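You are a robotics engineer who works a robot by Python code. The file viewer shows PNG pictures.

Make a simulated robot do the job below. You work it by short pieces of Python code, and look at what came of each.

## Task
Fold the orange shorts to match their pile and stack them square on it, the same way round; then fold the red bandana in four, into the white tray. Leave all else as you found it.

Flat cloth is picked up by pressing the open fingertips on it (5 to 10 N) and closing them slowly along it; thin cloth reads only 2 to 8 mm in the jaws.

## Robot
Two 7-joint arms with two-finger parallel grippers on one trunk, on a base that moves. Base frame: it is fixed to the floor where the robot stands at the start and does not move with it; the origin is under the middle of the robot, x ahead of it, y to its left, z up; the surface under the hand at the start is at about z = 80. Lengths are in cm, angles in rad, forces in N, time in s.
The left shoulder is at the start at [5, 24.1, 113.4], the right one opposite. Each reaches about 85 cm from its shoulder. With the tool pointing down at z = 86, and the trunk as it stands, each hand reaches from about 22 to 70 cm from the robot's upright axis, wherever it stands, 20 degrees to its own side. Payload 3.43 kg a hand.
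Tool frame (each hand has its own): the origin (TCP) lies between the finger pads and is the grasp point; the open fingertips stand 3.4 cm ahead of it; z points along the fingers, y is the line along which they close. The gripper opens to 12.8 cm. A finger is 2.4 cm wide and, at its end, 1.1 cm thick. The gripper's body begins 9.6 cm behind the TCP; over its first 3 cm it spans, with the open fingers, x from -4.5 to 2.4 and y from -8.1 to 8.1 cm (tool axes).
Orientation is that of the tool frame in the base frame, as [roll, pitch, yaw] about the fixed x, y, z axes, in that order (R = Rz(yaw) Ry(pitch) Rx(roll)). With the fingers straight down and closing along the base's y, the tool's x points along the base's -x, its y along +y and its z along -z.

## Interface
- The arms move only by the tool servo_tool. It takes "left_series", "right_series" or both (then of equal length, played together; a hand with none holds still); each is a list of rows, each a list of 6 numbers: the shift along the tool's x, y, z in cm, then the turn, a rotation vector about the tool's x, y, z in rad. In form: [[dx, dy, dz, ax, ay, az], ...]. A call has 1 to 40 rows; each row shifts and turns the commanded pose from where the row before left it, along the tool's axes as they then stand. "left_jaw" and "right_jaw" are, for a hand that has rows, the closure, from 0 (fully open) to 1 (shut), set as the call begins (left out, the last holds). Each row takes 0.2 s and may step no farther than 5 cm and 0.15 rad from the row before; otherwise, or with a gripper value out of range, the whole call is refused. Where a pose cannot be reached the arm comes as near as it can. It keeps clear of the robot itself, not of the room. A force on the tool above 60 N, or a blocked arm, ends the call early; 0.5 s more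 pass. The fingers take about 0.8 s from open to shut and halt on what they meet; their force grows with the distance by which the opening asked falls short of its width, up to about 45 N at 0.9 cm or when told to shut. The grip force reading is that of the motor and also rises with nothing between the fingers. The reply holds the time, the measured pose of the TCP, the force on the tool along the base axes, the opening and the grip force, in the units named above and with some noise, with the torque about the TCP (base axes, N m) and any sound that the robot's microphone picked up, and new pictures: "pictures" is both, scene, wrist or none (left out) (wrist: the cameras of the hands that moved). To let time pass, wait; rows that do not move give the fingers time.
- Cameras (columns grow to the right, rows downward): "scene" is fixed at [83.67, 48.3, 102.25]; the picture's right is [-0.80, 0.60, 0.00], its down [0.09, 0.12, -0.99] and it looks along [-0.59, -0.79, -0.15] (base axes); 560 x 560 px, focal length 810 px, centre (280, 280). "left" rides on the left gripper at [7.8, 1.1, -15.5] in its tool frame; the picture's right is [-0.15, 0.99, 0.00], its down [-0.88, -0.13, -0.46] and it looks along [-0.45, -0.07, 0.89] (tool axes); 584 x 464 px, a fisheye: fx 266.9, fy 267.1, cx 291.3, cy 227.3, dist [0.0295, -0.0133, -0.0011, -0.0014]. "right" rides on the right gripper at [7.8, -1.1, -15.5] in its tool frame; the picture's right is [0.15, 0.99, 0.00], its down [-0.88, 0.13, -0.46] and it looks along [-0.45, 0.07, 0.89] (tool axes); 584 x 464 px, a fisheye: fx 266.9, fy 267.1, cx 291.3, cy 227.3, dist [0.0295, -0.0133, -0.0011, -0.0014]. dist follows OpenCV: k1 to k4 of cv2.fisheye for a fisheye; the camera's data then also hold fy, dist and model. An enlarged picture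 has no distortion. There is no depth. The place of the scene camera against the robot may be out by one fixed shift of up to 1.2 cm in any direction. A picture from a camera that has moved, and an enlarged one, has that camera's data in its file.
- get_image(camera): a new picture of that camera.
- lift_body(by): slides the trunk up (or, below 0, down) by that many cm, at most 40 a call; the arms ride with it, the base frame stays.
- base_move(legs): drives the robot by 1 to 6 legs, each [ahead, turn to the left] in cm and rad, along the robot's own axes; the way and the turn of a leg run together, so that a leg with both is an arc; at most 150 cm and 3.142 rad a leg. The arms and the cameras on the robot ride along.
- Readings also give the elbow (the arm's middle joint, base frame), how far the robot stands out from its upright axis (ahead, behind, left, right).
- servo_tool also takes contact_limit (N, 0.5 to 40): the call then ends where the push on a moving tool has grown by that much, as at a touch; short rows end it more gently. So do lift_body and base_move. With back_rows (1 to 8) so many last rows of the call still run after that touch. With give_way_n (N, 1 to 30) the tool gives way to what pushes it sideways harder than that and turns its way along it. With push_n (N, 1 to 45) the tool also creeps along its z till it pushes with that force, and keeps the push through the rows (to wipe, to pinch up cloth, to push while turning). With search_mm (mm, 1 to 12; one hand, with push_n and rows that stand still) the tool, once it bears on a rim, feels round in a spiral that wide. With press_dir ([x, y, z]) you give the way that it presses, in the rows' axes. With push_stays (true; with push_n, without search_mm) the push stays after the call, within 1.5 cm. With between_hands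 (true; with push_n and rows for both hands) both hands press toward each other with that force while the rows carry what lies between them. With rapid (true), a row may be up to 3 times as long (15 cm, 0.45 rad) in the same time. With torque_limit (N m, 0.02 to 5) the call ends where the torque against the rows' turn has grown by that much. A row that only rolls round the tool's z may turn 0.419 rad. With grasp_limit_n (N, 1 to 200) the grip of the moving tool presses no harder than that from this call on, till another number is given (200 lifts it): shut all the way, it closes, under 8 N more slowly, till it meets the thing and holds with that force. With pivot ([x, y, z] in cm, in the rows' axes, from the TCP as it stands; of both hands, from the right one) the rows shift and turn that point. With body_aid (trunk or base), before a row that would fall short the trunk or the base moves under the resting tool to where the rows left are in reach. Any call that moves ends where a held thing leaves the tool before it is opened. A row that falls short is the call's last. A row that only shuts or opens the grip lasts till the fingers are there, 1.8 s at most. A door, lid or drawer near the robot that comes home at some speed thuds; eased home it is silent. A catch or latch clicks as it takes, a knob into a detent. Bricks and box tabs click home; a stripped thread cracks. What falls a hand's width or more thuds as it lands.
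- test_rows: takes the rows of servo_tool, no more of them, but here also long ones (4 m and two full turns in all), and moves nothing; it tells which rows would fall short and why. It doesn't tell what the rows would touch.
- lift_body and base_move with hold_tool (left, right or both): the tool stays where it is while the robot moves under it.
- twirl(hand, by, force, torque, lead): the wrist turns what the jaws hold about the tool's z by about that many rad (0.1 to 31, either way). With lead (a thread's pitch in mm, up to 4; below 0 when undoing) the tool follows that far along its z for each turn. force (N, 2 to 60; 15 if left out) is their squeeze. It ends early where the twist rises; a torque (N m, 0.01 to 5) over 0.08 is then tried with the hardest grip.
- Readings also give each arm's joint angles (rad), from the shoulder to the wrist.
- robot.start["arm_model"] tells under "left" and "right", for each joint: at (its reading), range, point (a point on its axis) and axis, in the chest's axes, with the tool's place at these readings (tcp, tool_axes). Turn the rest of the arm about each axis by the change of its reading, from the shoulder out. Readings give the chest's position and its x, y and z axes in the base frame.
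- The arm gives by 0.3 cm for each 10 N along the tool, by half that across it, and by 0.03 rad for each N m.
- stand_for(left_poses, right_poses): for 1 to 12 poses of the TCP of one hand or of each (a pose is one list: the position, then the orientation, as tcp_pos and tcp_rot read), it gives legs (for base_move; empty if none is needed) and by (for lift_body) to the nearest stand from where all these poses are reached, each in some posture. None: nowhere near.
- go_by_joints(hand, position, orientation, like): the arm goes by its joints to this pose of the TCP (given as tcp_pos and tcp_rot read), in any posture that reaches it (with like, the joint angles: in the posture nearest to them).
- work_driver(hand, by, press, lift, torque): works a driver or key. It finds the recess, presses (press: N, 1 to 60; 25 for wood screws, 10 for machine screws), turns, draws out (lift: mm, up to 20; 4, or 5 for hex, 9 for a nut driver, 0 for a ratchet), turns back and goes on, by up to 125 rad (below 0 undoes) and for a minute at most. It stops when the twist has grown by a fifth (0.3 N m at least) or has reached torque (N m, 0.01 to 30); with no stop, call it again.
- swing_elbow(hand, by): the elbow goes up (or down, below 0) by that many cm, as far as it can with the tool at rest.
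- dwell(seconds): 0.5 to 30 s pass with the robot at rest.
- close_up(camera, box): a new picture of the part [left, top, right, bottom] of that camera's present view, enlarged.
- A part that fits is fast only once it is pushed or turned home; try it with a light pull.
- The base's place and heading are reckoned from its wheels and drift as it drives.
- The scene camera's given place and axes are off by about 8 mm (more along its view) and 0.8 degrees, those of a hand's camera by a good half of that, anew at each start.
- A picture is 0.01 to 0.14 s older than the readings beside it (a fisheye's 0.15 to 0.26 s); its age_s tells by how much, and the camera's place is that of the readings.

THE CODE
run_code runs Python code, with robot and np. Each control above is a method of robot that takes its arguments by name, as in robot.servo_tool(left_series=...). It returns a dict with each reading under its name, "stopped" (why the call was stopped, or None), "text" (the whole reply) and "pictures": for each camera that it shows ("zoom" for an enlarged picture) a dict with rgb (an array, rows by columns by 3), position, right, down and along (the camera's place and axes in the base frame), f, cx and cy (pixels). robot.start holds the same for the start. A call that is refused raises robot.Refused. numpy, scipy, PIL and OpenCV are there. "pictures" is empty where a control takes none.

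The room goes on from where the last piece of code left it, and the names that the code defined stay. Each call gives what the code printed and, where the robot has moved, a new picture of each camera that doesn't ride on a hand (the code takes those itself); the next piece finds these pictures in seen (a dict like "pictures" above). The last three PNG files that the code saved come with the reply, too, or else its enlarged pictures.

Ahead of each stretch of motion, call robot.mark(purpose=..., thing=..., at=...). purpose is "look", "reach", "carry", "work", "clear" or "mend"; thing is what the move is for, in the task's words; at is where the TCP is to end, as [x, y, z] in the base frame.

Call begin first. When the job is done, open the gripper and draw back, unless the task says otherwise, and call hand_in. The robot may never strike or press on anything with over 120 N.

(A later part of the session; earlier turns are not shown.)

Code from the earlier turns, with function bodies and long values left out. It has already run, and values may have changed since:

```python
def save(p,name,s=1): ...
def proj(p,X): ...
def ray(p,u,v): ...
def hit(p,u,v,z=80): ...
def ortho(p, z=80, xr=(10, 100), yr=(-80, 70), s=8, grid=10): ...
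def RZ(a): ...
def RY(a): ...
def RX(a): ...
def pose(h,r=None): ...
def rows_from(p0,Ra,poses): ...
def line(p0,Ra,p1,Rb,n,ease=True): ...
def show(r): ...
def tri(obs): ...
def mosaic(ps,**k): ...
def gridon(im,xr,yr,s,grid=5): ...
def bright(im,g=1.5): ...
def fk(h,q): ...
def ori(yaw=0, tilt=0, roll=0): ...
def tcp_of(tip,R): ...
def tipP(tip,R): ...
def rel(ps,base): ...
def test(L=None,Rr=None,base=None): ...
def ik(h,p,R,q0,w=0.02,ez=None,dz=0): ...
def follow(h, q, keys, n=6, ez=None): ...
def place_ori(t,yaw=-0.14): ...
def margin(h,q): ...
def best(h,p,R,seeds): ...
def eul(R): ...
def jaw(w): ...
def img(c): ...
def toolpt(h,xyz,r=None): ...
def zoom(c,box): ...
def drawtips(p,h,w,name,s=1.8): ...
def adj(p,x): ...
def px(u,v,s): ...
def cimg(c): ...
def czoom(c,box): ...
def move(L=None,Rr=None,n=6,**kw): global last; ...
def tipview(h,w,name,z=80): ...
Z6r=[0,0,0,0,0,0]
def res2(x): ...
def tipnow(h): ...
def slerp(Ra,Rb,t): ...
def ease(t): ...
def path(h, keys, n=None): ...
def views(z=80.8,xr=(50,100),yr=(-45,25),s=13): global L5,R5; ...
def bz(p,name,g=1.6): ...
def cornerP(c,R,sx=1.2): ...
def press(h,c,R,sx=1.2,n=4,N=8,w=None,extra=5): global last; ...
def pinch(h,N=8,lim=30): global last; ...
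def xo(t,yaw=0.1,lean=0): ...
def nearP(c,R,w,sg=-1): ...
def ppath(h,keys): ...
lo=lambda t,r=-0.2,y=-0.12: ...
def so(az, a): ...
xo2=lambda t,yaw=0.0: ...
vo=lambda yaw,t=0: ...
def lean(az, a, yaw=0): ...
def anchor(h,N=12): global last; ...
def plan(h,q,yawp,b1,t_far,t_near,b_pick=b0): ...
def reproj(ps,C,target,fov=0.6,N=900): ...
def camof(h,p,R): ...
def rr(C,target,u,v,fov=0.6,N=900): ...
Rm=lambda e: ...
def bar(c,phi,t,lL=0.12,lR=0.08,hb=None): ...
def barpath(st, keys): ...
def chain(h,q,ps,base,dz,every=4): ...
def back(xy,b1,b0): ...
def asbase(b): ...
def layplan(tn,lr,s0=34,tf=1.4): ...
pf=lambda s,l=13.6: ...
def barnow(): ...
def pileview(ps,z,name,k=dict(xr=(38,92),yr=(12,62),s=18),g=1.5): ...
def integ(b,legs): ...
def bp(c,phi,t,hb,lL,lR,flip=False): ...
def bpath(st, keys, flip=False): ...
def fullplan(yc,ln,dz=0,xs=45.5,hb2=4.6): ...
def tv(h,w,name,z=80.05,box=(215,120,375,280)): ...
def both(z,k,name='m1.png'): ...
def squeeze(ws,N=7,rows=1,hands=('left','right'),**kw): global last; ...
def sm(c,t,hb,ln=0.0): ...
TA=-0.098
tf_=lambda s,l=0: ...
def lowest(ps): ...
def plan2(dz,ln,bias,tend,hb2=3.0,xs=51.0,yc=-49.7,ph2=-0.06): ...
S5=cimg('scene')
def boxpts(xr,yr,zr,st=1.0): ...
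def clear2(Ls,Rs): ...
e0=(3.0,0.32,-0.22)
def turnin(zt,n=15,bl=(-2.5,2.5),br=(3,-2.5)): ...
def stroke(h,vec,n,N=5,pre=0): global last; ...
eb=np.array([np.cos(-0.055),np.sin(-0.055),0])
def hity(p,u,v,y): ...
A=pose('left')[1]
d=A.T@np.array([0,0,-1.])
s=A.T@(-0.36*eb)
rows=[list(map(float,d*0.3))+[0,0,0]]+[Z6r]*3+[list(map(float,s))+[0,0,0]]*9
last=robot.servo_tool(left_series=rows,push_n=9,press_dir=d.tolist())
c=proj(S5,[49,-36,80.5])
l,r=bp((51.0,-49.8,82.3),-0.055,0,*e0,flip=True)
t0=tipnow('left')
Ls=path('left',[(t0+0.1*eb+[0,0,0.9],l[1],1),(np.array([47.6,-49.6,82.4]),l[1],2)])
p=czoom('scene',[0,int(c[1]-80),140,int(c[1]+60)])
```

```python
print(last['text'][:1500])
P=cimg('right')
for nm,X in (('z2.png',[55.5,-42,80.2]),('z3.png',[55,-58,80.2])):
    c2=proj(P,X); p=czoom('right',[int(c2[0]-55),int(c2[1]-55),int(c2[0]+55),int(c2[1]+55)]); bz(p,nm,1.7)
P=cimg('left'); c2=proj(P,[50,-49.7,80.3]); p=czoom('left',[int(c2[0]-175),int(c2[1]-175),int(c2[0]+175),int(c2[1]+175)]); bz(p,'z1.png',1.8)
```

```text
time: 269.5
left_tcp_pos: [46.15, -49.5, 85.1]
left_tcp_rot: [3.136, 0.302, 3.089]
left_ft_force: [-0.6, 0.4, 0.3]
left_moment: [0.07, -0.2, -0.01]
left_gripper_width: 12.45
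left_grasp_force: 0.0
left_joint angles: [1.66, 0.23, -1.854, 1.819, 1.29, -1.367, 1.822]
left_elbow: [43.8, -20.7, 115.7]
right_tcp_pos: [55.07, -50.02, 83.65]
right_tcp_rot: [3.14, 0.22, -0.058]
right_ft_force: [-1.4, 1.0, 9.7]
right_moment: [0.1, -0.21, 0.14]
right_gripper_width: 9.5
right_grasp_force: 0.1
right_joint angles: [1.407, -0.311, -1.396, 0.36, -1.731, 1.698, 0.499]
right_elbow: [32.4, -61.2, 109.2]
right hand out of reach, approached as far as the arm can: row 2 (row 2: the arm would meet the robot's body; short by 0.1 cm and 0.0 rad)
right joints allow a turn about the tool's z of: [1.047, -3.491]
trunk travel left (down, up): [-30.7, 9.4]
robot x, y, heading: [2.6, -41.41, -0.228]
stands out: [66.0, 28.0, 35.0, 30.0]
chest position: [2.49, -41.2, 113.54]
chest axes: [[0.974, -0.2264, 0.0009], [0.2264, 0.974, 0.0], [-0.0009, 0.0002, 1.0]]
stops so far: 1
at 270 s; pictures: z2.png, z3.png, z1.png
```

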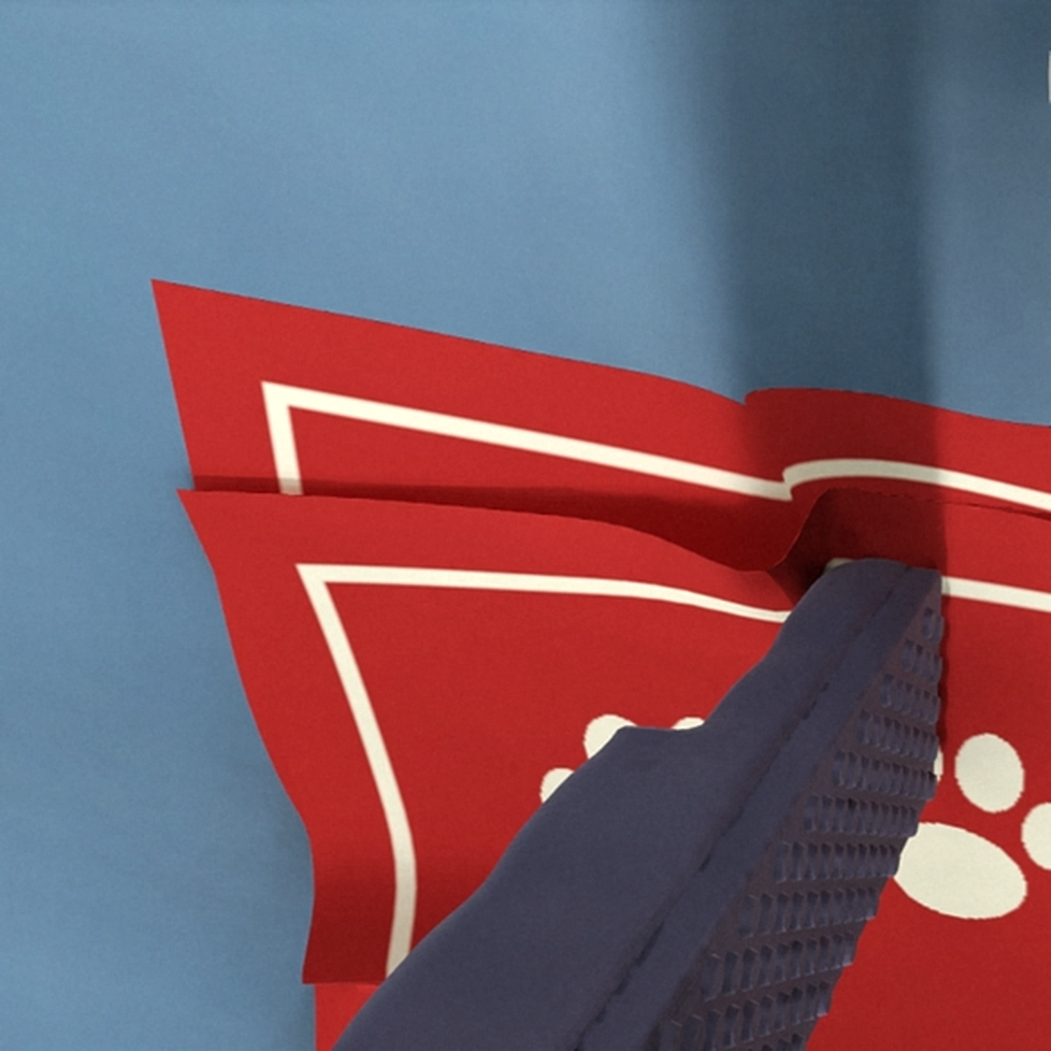

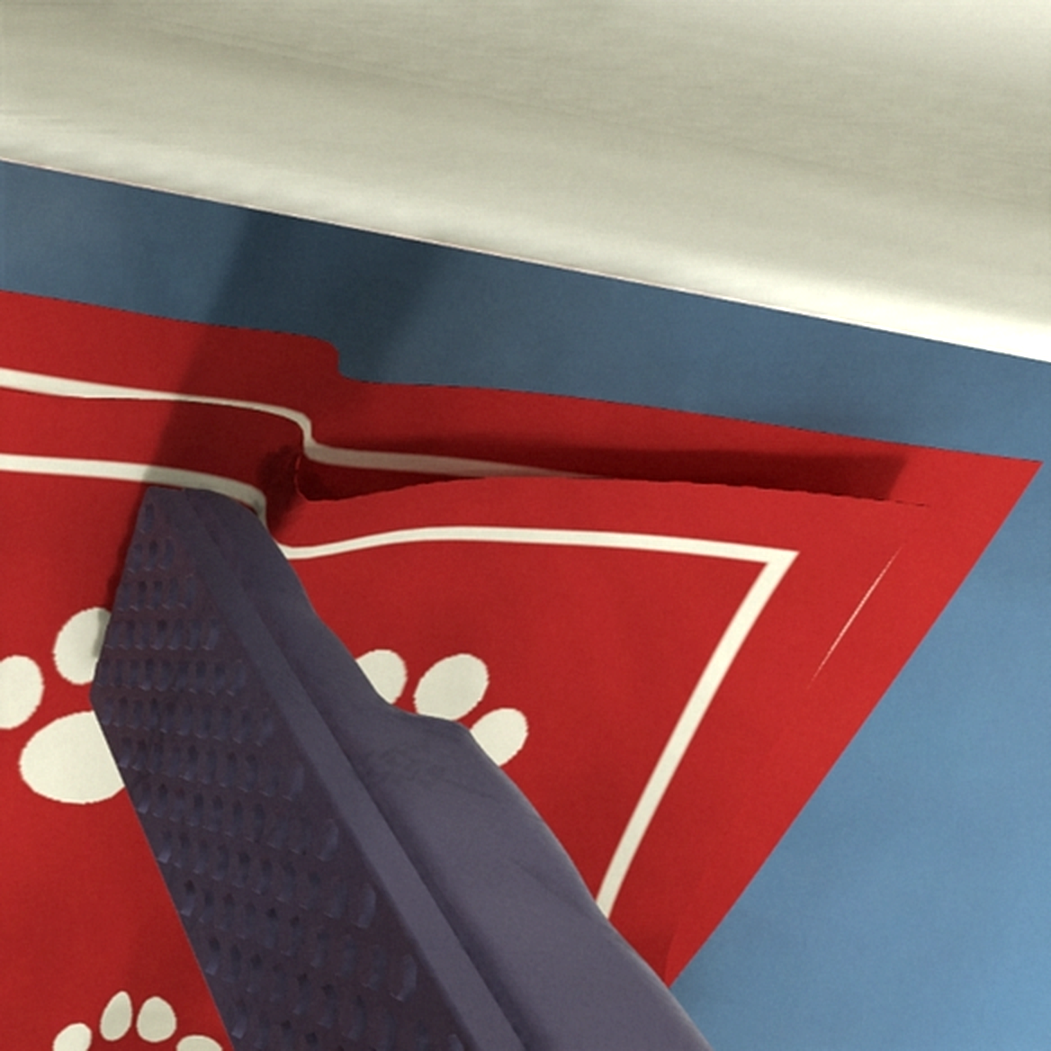

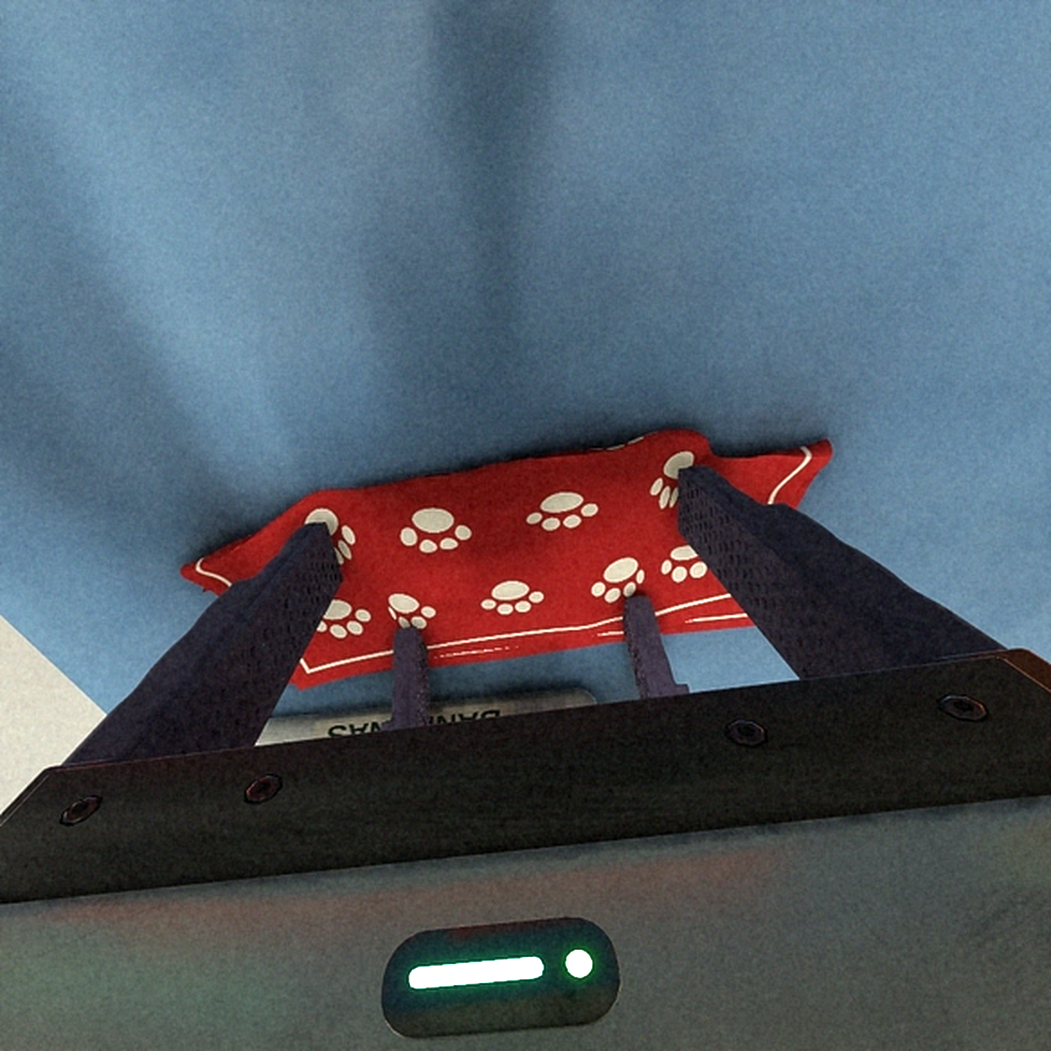

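```python
e1=(2.2,0.43,-0.11)
l,r=bp((51.6,-45.9,82.6),-0.055,0,*e1,flip=True)
print(clear2([l],[r]))
for hb in (2.2,2.5):
    l,r=bp((51.6,-45.9,82.6),-0.055,0,hb,0.43,-0.11,flip=True); print(hb,clear2([l],[r]))
e1=(2.4,0.43,-0.11)
l,r=bp((51.6,-45.9,82.6),-0.055,0,*e1,flip=True)
pr,Ar=pose('right'); pl,Al=pose('left')
Rs=ppath('right',[((pr+[-0.3,0,1.6],slerp(Ar,r[1],0.2)),1),(r,3)])
Ls=ppath('left',[((pl+[-0.2,0,0.5],slerp(Al,l[1],0.3)),1),(l,3)])
l2,r2=bp((51.6,-45.9,80.3),-0.055,0,*e1,flip=True)
t=test(Ls+[l2],Rs+[r2]); print(t[:300],clear2(Ls,Rs))
if t.startswith('every'):
    robot.mark(purpose='mend',thing='red bandana: spread the left gather',at=[51.6,-45.9,83.7])
    move(Ls,Rs,left_jaw=jaw(9.5))
    L5=cimg('left');R5=cimg('right')
    both(80.2,dict(xr=(38,66),yr=(-70,-30),s=22))
    p=czoom('scene',[0,int(c[1]-80),140,int(c[1]+60)]); bz(p,'z1.png',2.0)
```

```text
[2.1]
2.2 [2.1]
2.5 [2.7]
every row is in reach [4.7, 4.0, 3.3, 2.5]
t 270.9 stopped None
left [47.87, -45.71, 85.63] [-3.133, 0.431, 3.093] F [0.6, -0.2, 1.6] w 9.53 g 0.2 el [43.7, -17.2, 116.8]
right [54.43, -46.06, 85.61] [-3.142, 0.108, -0.058] F [-0.1, 0.7, 1.8] w 9.5 g 0.0 el [32.7, -63.9, 109.2]
chest [2.57, -41.24, 113.58] base [2.6, -41.41, -0.228]
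at 271 s; pictures: scene, m1.png, z1.png
```

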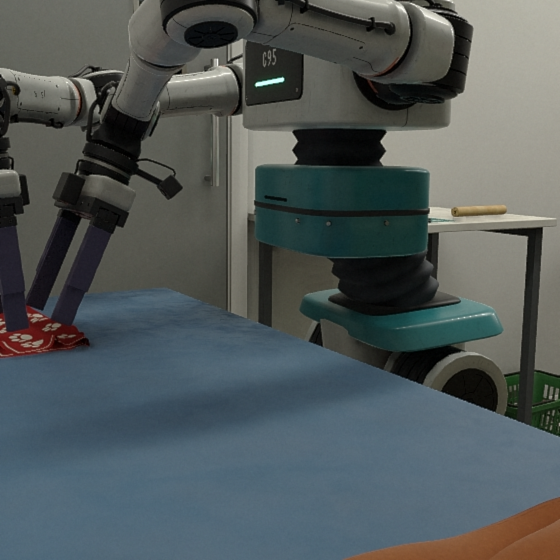

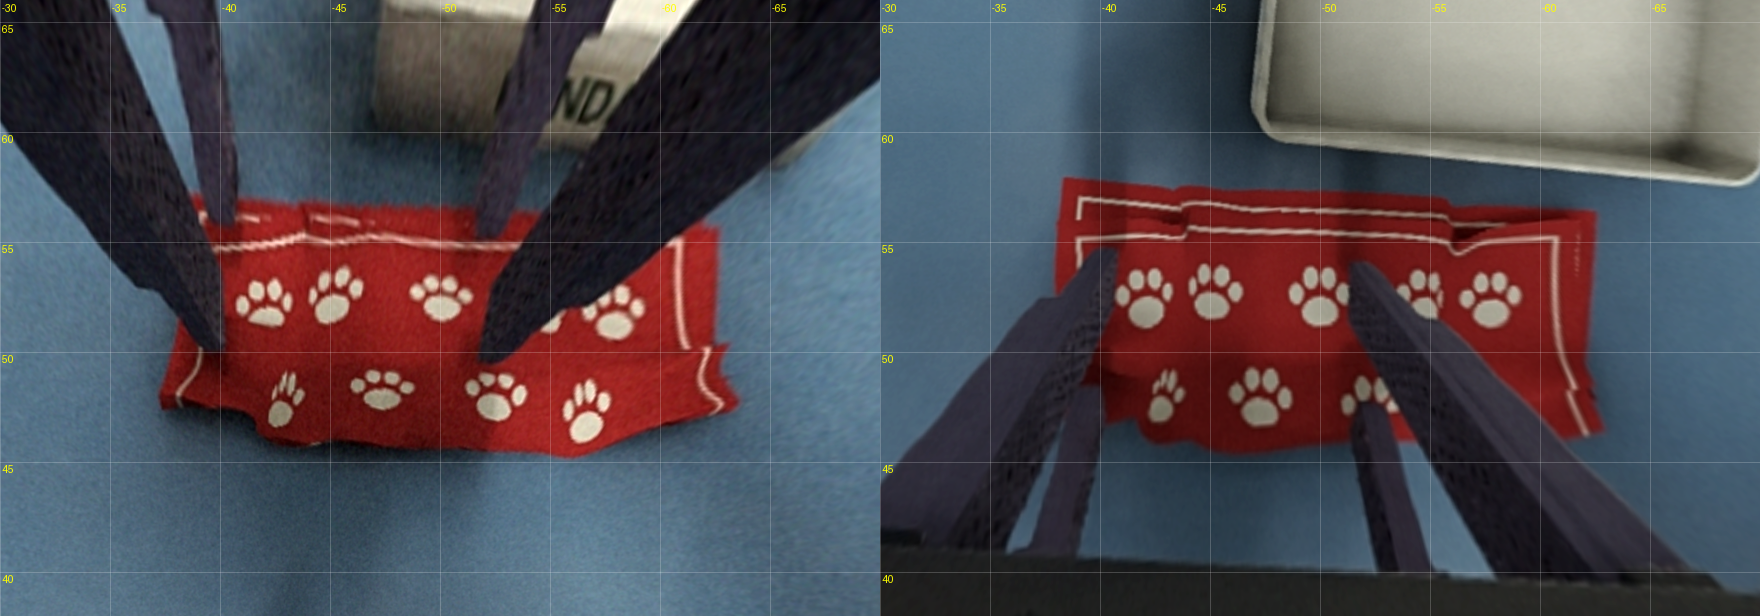

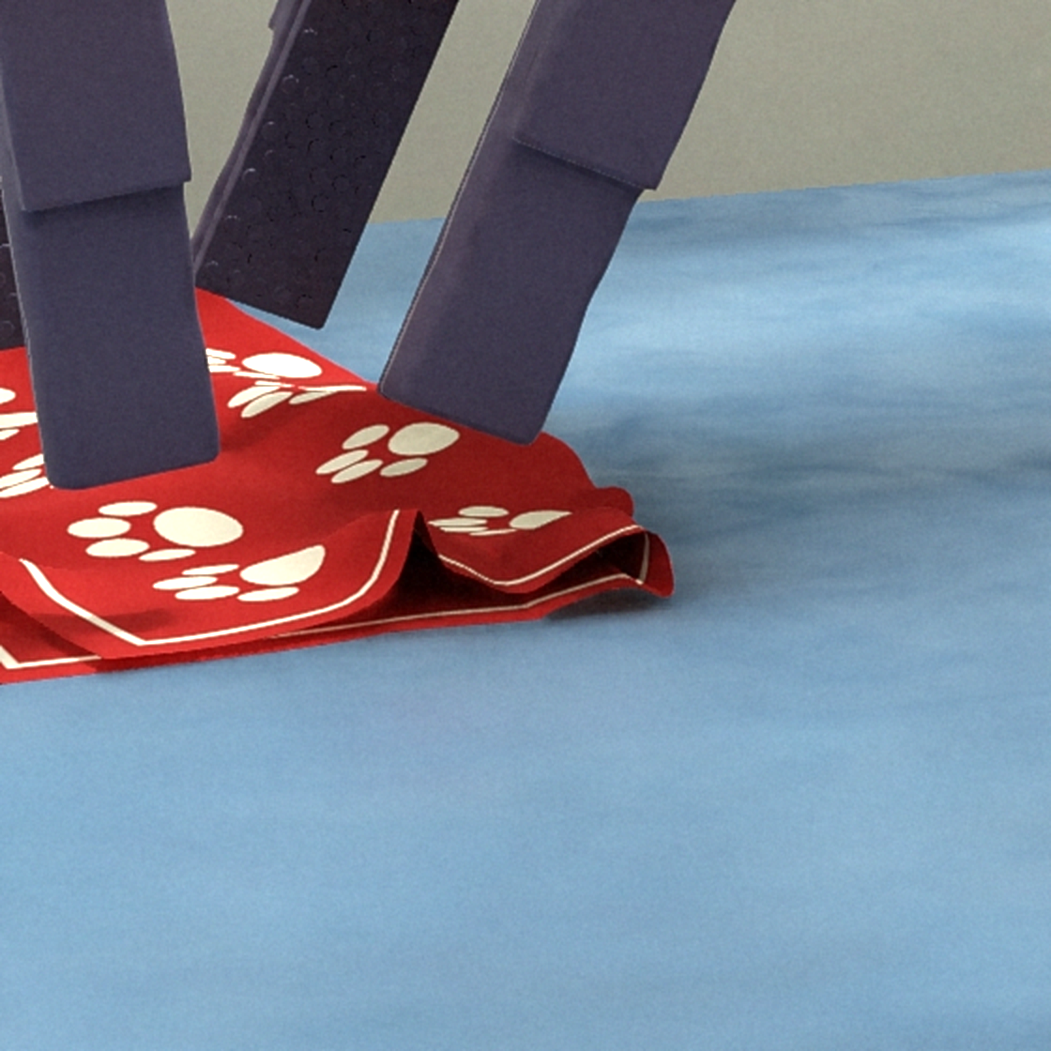

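```python
def down2(c3,phi,e,n=2,**kw):
    l,r=bp(c3,phi,0,*e,flip=True)
    return move(line(*pose('left'),*l,n,False),line(*pose('right'),*r,n,False),**kw)
def press2(N=7,rows=5,step=0.25):
    global last
    dl=pose('left')[1].T@np.array([0,0,-1.]); dr=pose('right')[1].T@np.array([0,0,-1.])
    last=robot.servo_tool(left_series=[list(map(float,dl*step))+[0,0,0]]+[Z6r]*rows,right_series=[list(map(float,dr*step))+[0,0,0]]+[Z6r]*rows,push_n=N)
    print('pressed',tipnow('left').round(2),tipnow('right').round(2),last['left_ft_force'],last['right_ft_force'],last['stopped'])
def look2():
    global L5,R5
    L5=cimg('left');R5=cimg('right')
    both(80.2,dict(xr=(38,66),yr=(-70,-30),s=22))
    p=czoom('scene',[0,268,140,408]); bz(p,'z1.png',2.0)
l,r=bp((51.6,-45.3,80.7),-0.055,0,*e1,flip=True); l=(l[0]+[0,0,0.3],l[1])
move(line(*pose('left'),*l,2,False),line(*pose('right'),*r,2,False))
press2(7,3)
squeeze([10.1,10.7,11.2],N=7)
look2()
```

```text
t 272.2 stopped None
left [47.8, -45.08, 84.09] [3.136, 0.426, 3.087] F [0.6, -0.3, 2.3] w 9.53 g 0.1 el [43.8, -17.0, 116.0]
right [54.31, -45.5, 84.1] [-3.14, 0.108, -0.049] F [0.6, 1.0, 1.2] w 9.5 g 0.0 el [32.5, -63.3, 108.4]
chest [2.56, -41.22, 113.51] base [2.6, -41.41, -0.228]
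pressed [ 49.28 -45.2   80.58] [ 53.96 -45.48  80.19] [0.2, 0.5, 4.6] [0.3, 0.4, 5.0] None
10.1 274.1 [(10.11, 0.0, 3.3), (10.06, 0.1, 8.0)] None
10.7 275.0 [(10.7, 0.0, 5.6), (10.65, 0.1, 8.5)] None
11.2 275.8 [(11.16, 0.1, 7.6), (11.13, 0.0, 7.2)] None
at 276 s; pictures: scene, m1.png, z1.png
```

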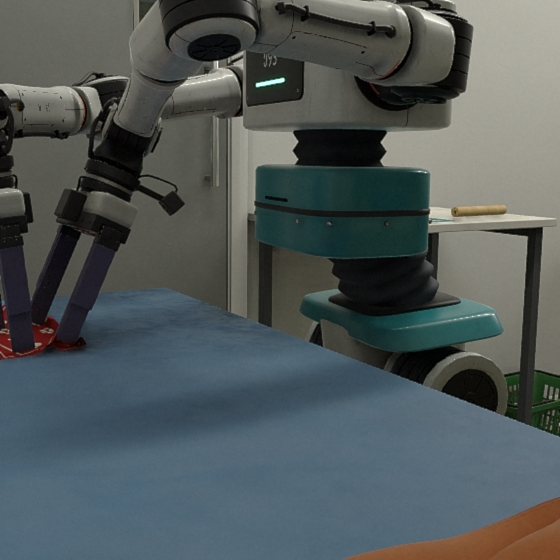

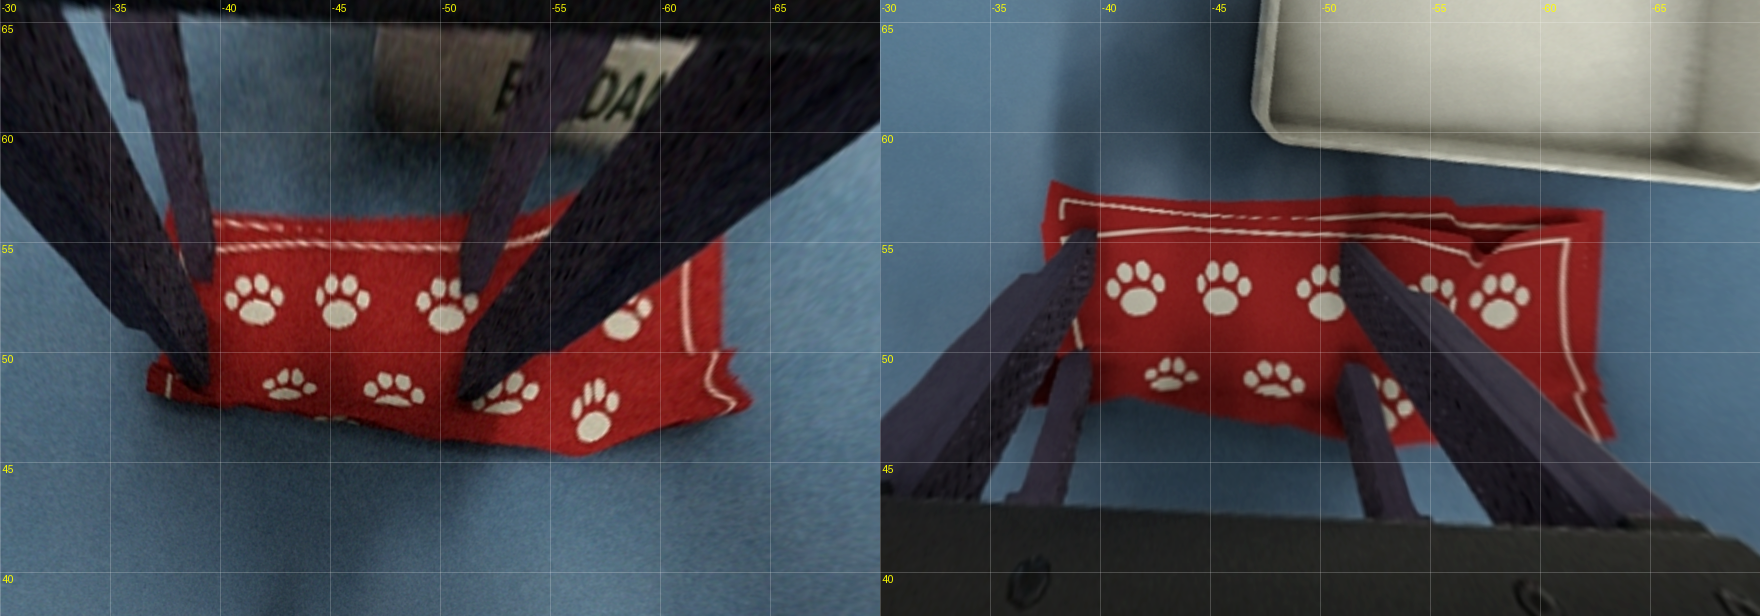

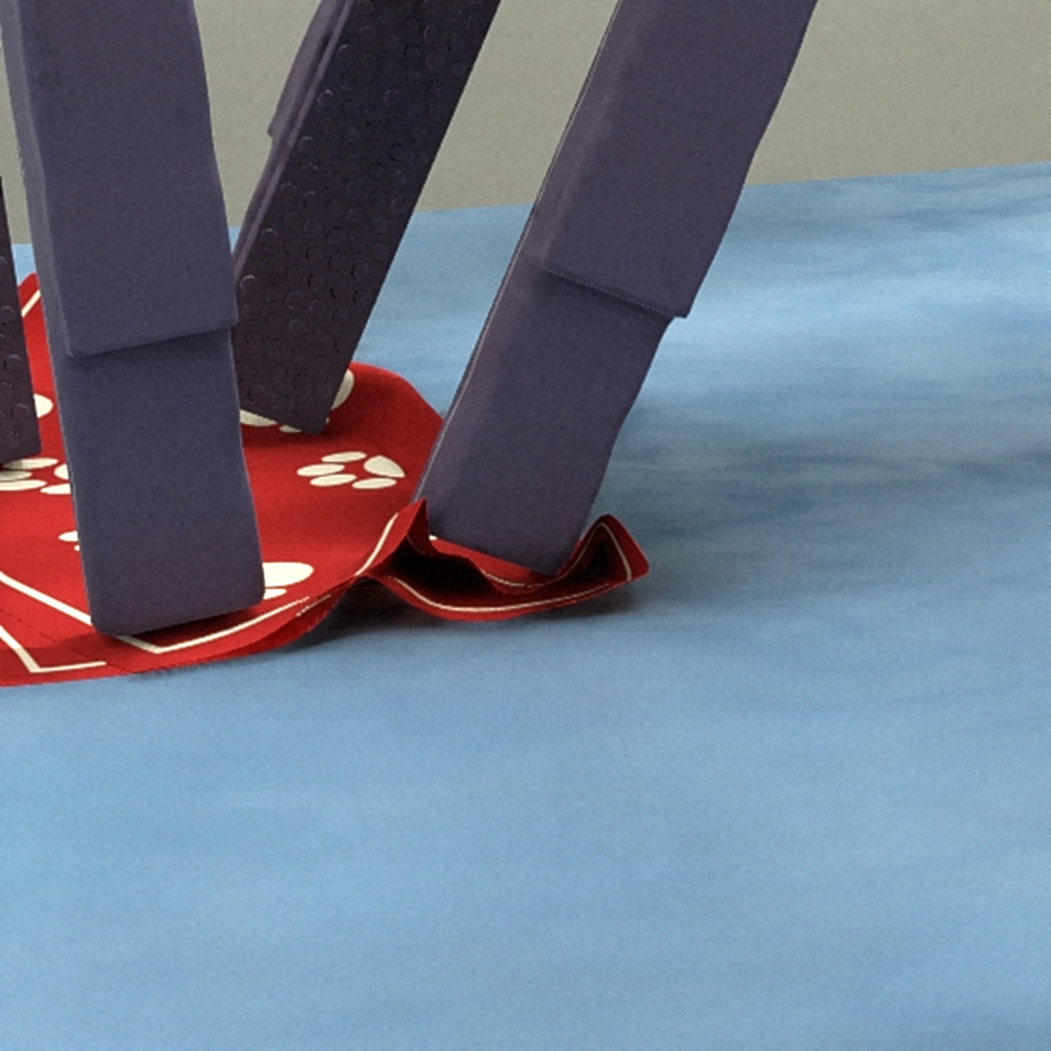

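```python
l,r=bp((51.6,-49.9,86.0),-0.055,0,*e1,flip=True)
pl,Al=pose('left');pr,Ar=pose('right')
Ls=ppath('left',[((pl+[0,0,2.2],Al),1),(l,3)]);Rs=ppath('right',[((pr+[0,0,2.2],Ar),1),(r,3)])
t=test(Ls,Rs);print(t[:200])
if t.startswith('every'):
    move(Ls,Rs)
    look2()
    P=L5; c2=proj(P,[50,-49.7,80.3]); p=czoom('left',[int(c2[0]-150),int(c2[1]-150),int(c2[0]+150),int(c2[1]+150)]); bz(p,'z2.png',1.8)
```

```text
every row is in reach
t 277.2 stopped None
left [47.83, -49.63, 88.83] [3.135, 0.424, 3.082] F [0.8, 2.5, 0.1] w 11.21 g 0.0 el [43.6, -20.7, 118.1]
right [54.28, -50.11, 89.12] [-3.138, 0.113, -0.049] F [1.4, 1.0, 0.6] w 11.14 g 0.0 el [32.8, -68.1, 110.5]
chest [2.56, -41.21, 113.48] base [2.6, -41.41, -0.228]
at 277 s; pictures: scene, m1.png, z1.png, z2.png
```

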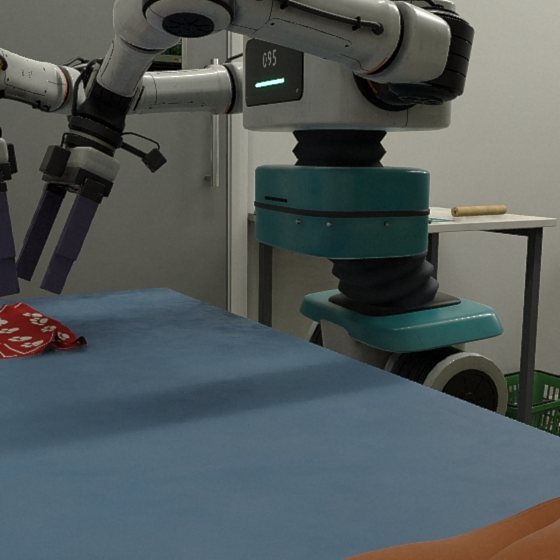

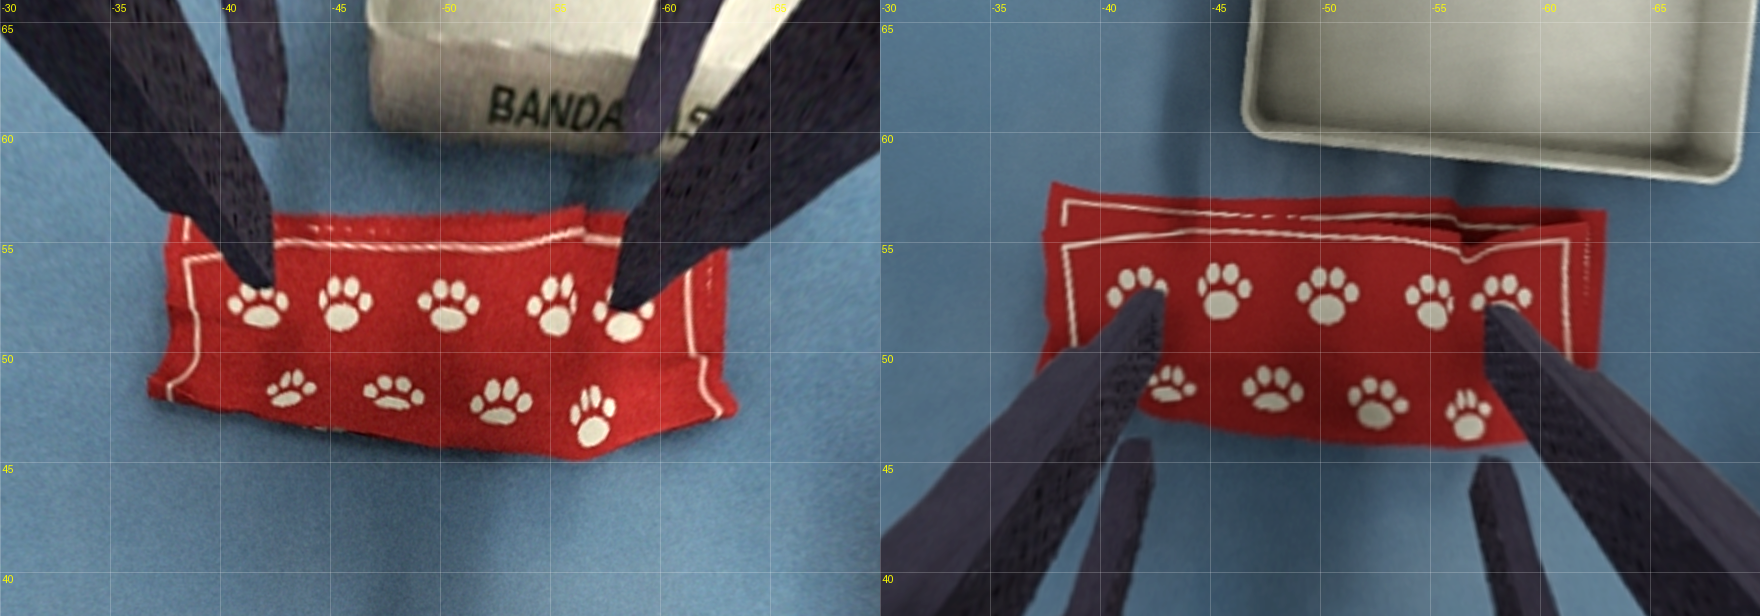

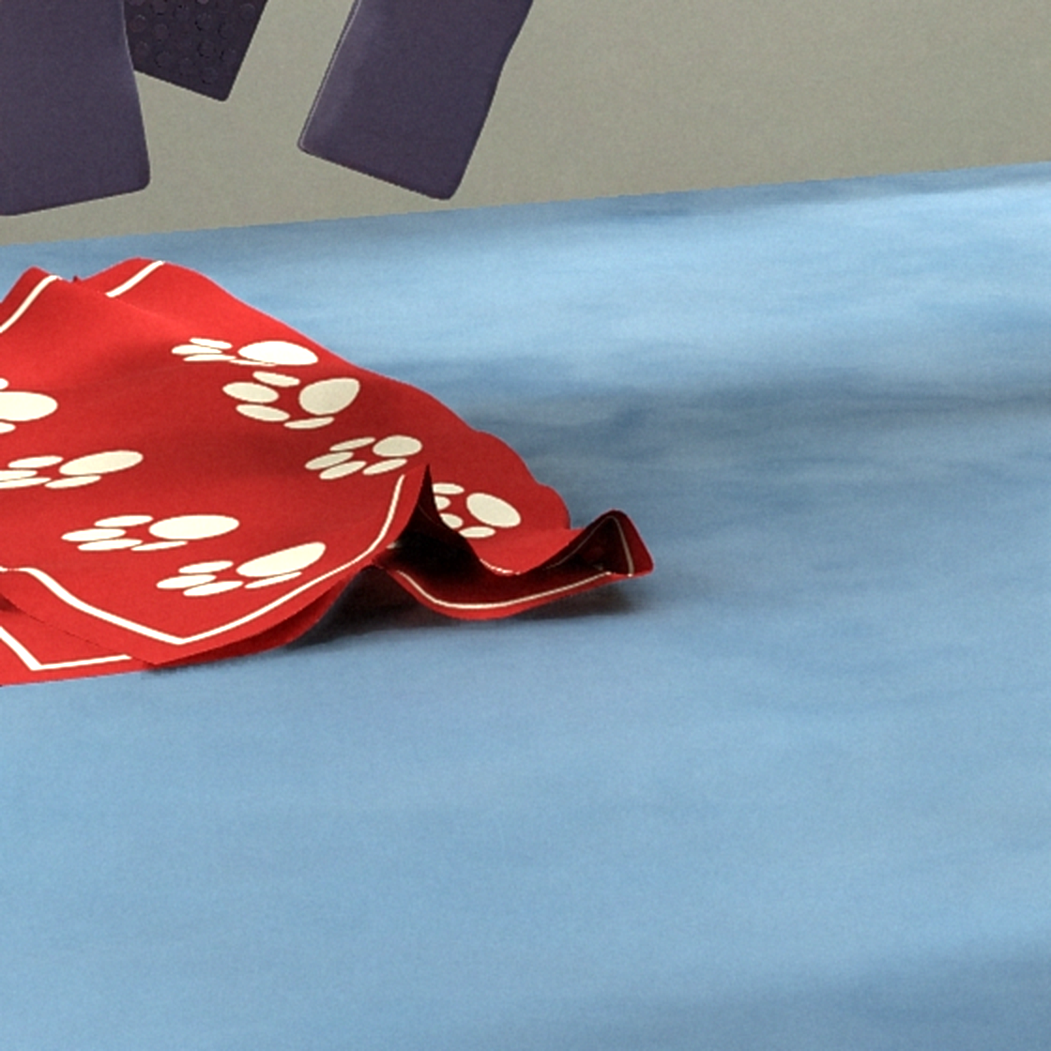

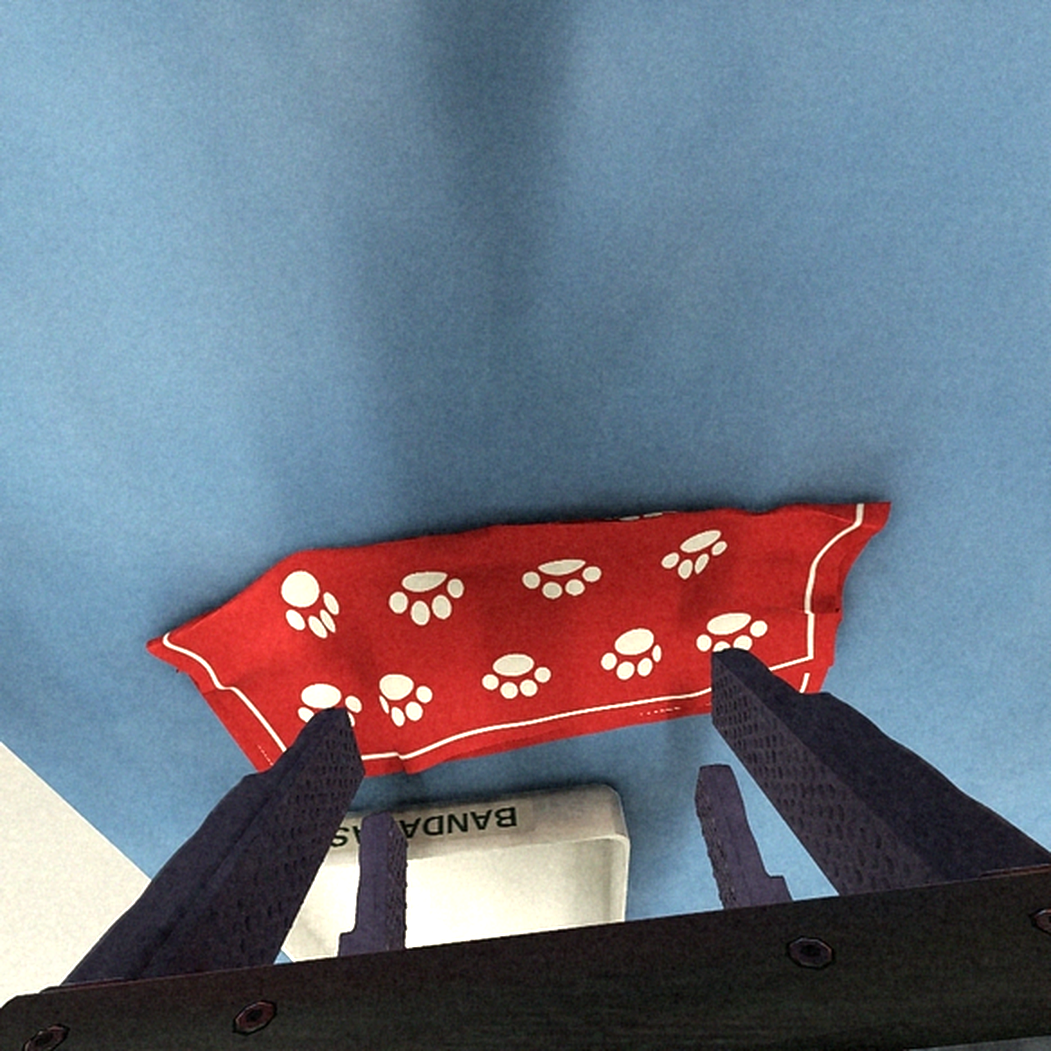

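```python
e2=(2.5,0.41,-0.13)
PH=-0.02; C2=(52.2,-50.3)
l,r=bp((*C2,80.7),PH,0,*e2,flip=True); l=(l[0]+[0,0,0.3],l[1])
Ls=line(*pose('left'),*l,3,False);Rs=line(*pose('right'),*r,3,False)
pe=TA-np.pi/2
g2=(*C2,80.5,PH,0,*e2)
L3_,R3_=bpath(g2,[((*C2,80.2,PH,0,*e2),1),((*C2,93,PH,0,*e2),2),((62,-54,95,-0.9,0.5,*e2),4),((*tf_(11),92,pe,1.05,*e2),4),((*tf_(5),88.5,pe,1.0,*e2),2),((*tf_(-3),82.3,pe,0.9,*e2),3)],flip=True)
t=test(Ls+L3_,Rs+R3_); print(t[:400],lowest(L3_+R3_),clear2(Ls,Rs))
```

```text
every row is in reach 82.8 [2.5, 2.6, 2.8]
at 277 s; pictures: scene
```

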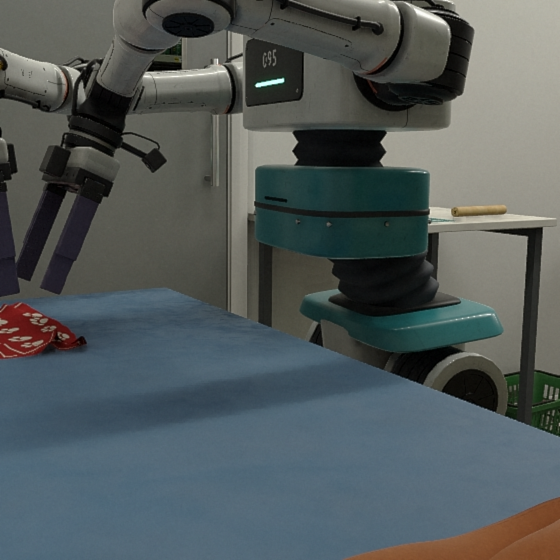

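```python
robot.mark(purpose='reach',thing='red bandana',at=[52.2,-50.3,83.7])
move(Ls,Rs,left_jaw=jaw(9.2),right_jaw=jaw(9.2))
press2(8,4)
robot.mark(purpose='work',thing='red bandana: pinch up the second fold',at=[52.2,-50.3,83.6])
squeeze([8.7,8.1,7.4],N=8)
def look3(n1='z2.png',n2='z3.png',X=(51,-50.3,81.5),hw=120):
    P=cimg('right'); c2=proj(P,X); p=czoom('right',[int(c2[0]-hw),int(c2[1]-hw),int(c2[0]+hw),int(c2[1]+hw)]); bz(p,n1,1.6)
    P=cimg('left'); c2=proj(P,X); p=czoom('left',[int(c2[0]-hw),int(c2[1]-hw),int(c2[0]+hw),int(c2[1]+hw)]); bz(p,n2,1.9)
p=czoom('scene',[0,268,140,408]); bz(p,'z1.png',2.0)
look3()
```

```text
t 278.4 stopped None
left [48.34, -50.3, 84.11] [-3.142, 0.41, 3.119] F [1.0, 0.6, 2.5] w 9.4 g 0.1 el [43.8, -21.9, 115.0]
right [55.2, -50.35, 84.02] [3.142, 0.134, -0.026] F [2.0, -0.2, 1.7] w 9.35 g 0.1 el [32.6, -65.9, 108.5]
chest [2.55, -41.23, 113.48] base [2.6, -41.41, -0.228]
pressed [ 49.88 -50.29  80.55] [ 54.7  -50.35  80.22] [0.1, 1.6, 8.1] [-0.3, -0.2, 6.9] None
8.7 281.4 [(8.68, 0.5, 9.7), (8.75, 0.1, 9.5)] None
8.1 286.6 [(8.1, 0.5, 8.0), (8.14, 0.6, 9.5)] None
7.4 287.6 [(7.21, 1.0, 9.4), (7.25, 0.4, 7.5)] None
at 288 s; pictures: scene, z1.png, z2.png, z3.png
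```

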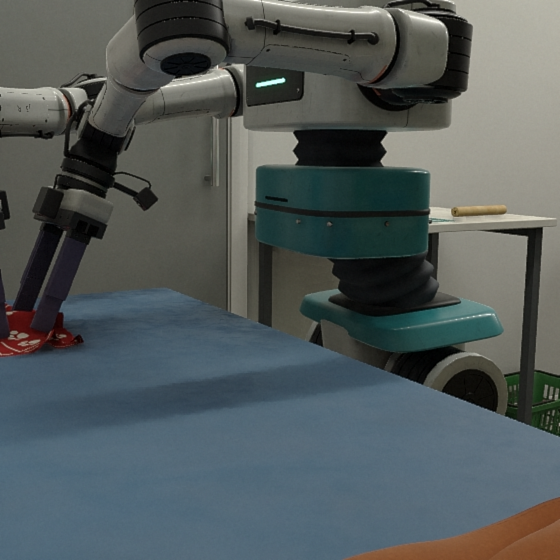

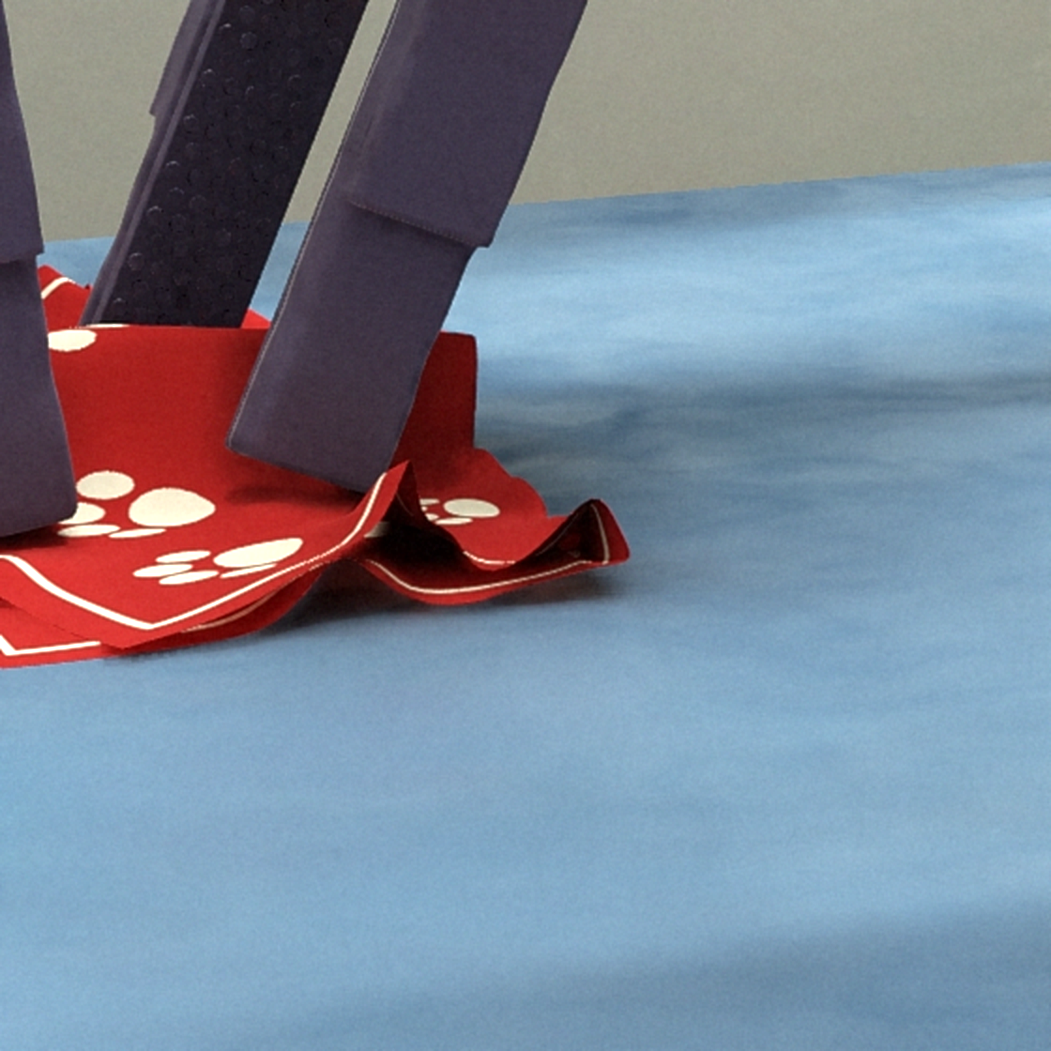

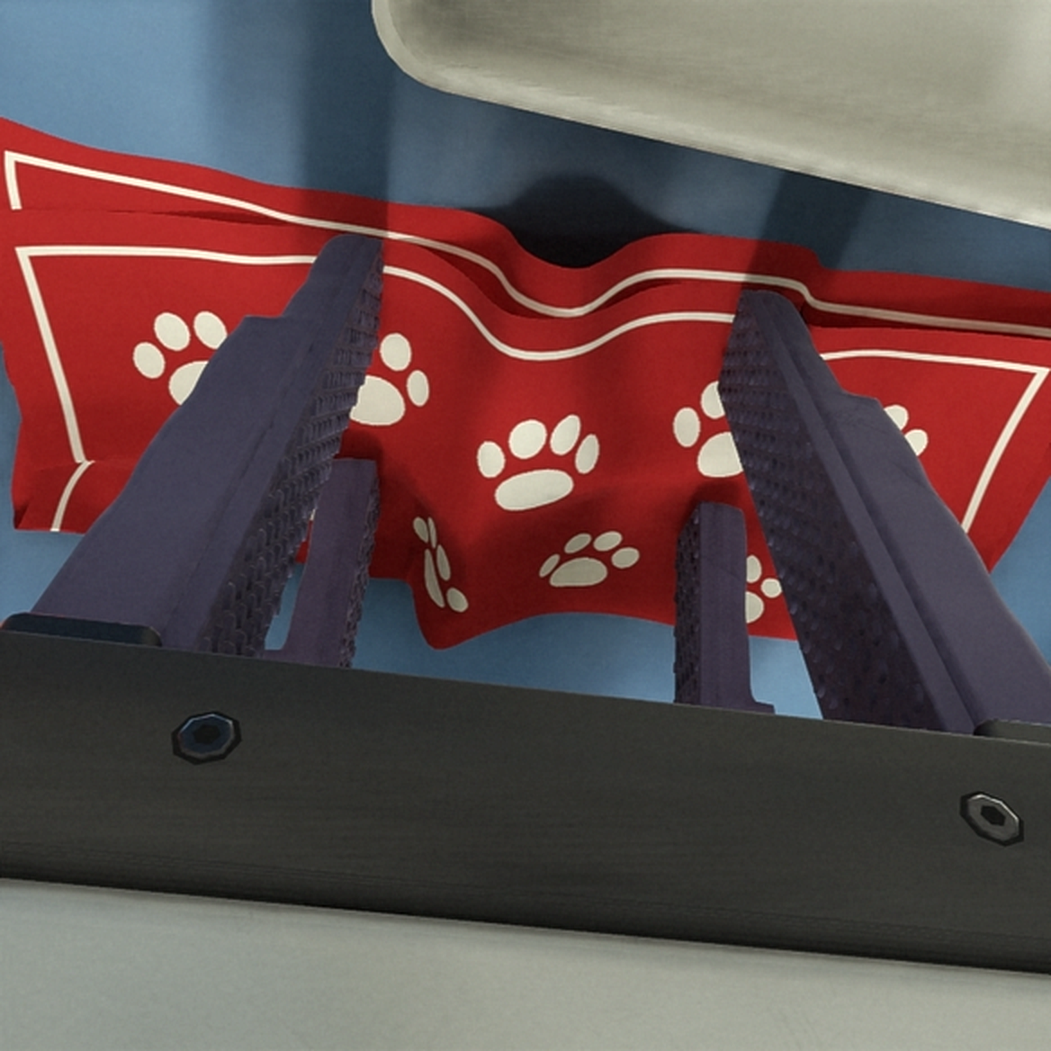

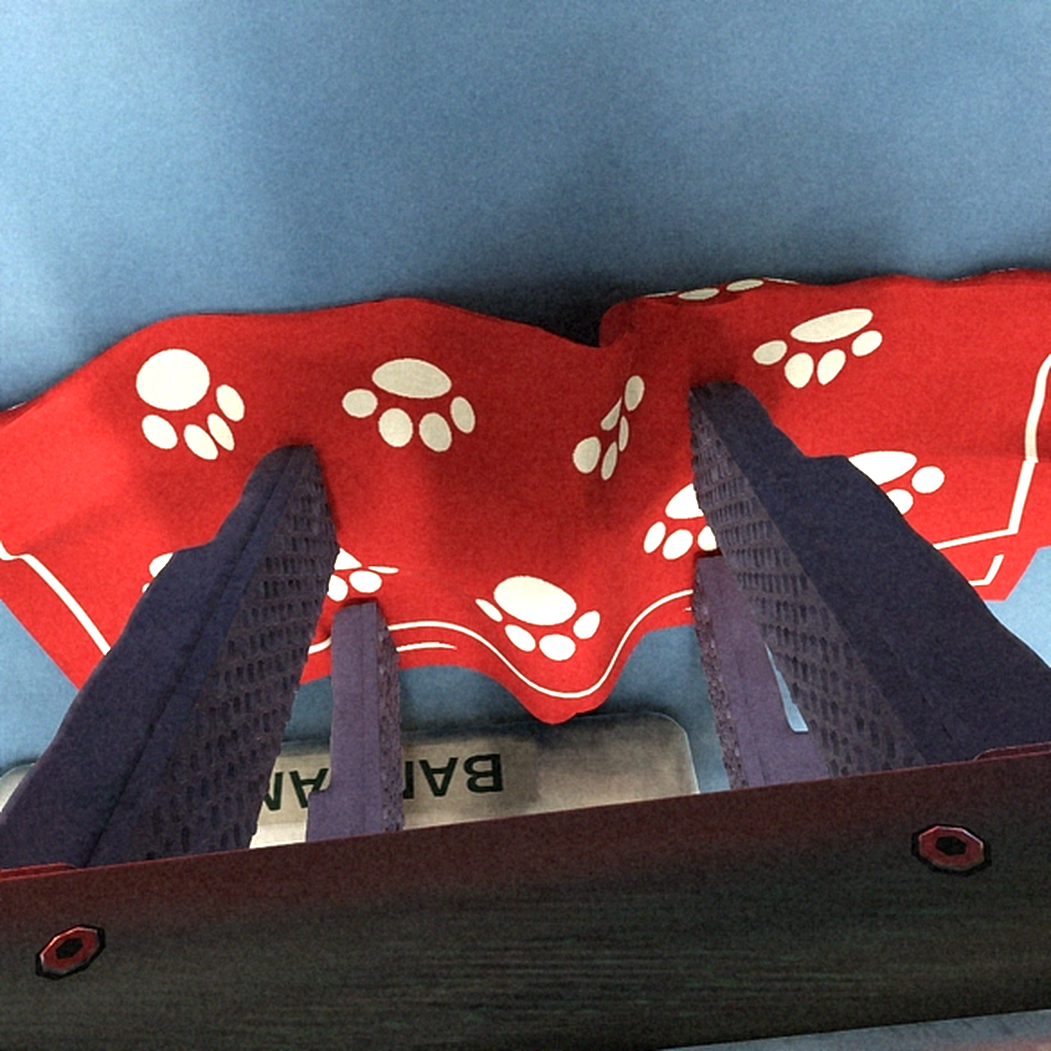

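```python
squeeze([5.8,4.2,2.6],N=8)
p=czoom('scene',[0,268,140,408]); bz(p,'z1.png',2.0)
look3()
```

```text
5.8 288.8 [(5.8, 0.4, 9.1), (5.79, 0.3, 8.4)] None
4.2 290.0 [(4.15, 0.1, 7.8), (4.21, 0.0, 8.7)] None
2.6 295.2 [(2.58, 0.9, 8.7), (2.62, 0.1, 7.8)] None
at 295 s; pictures: scene, z1.png, z2.png, z3.png
```

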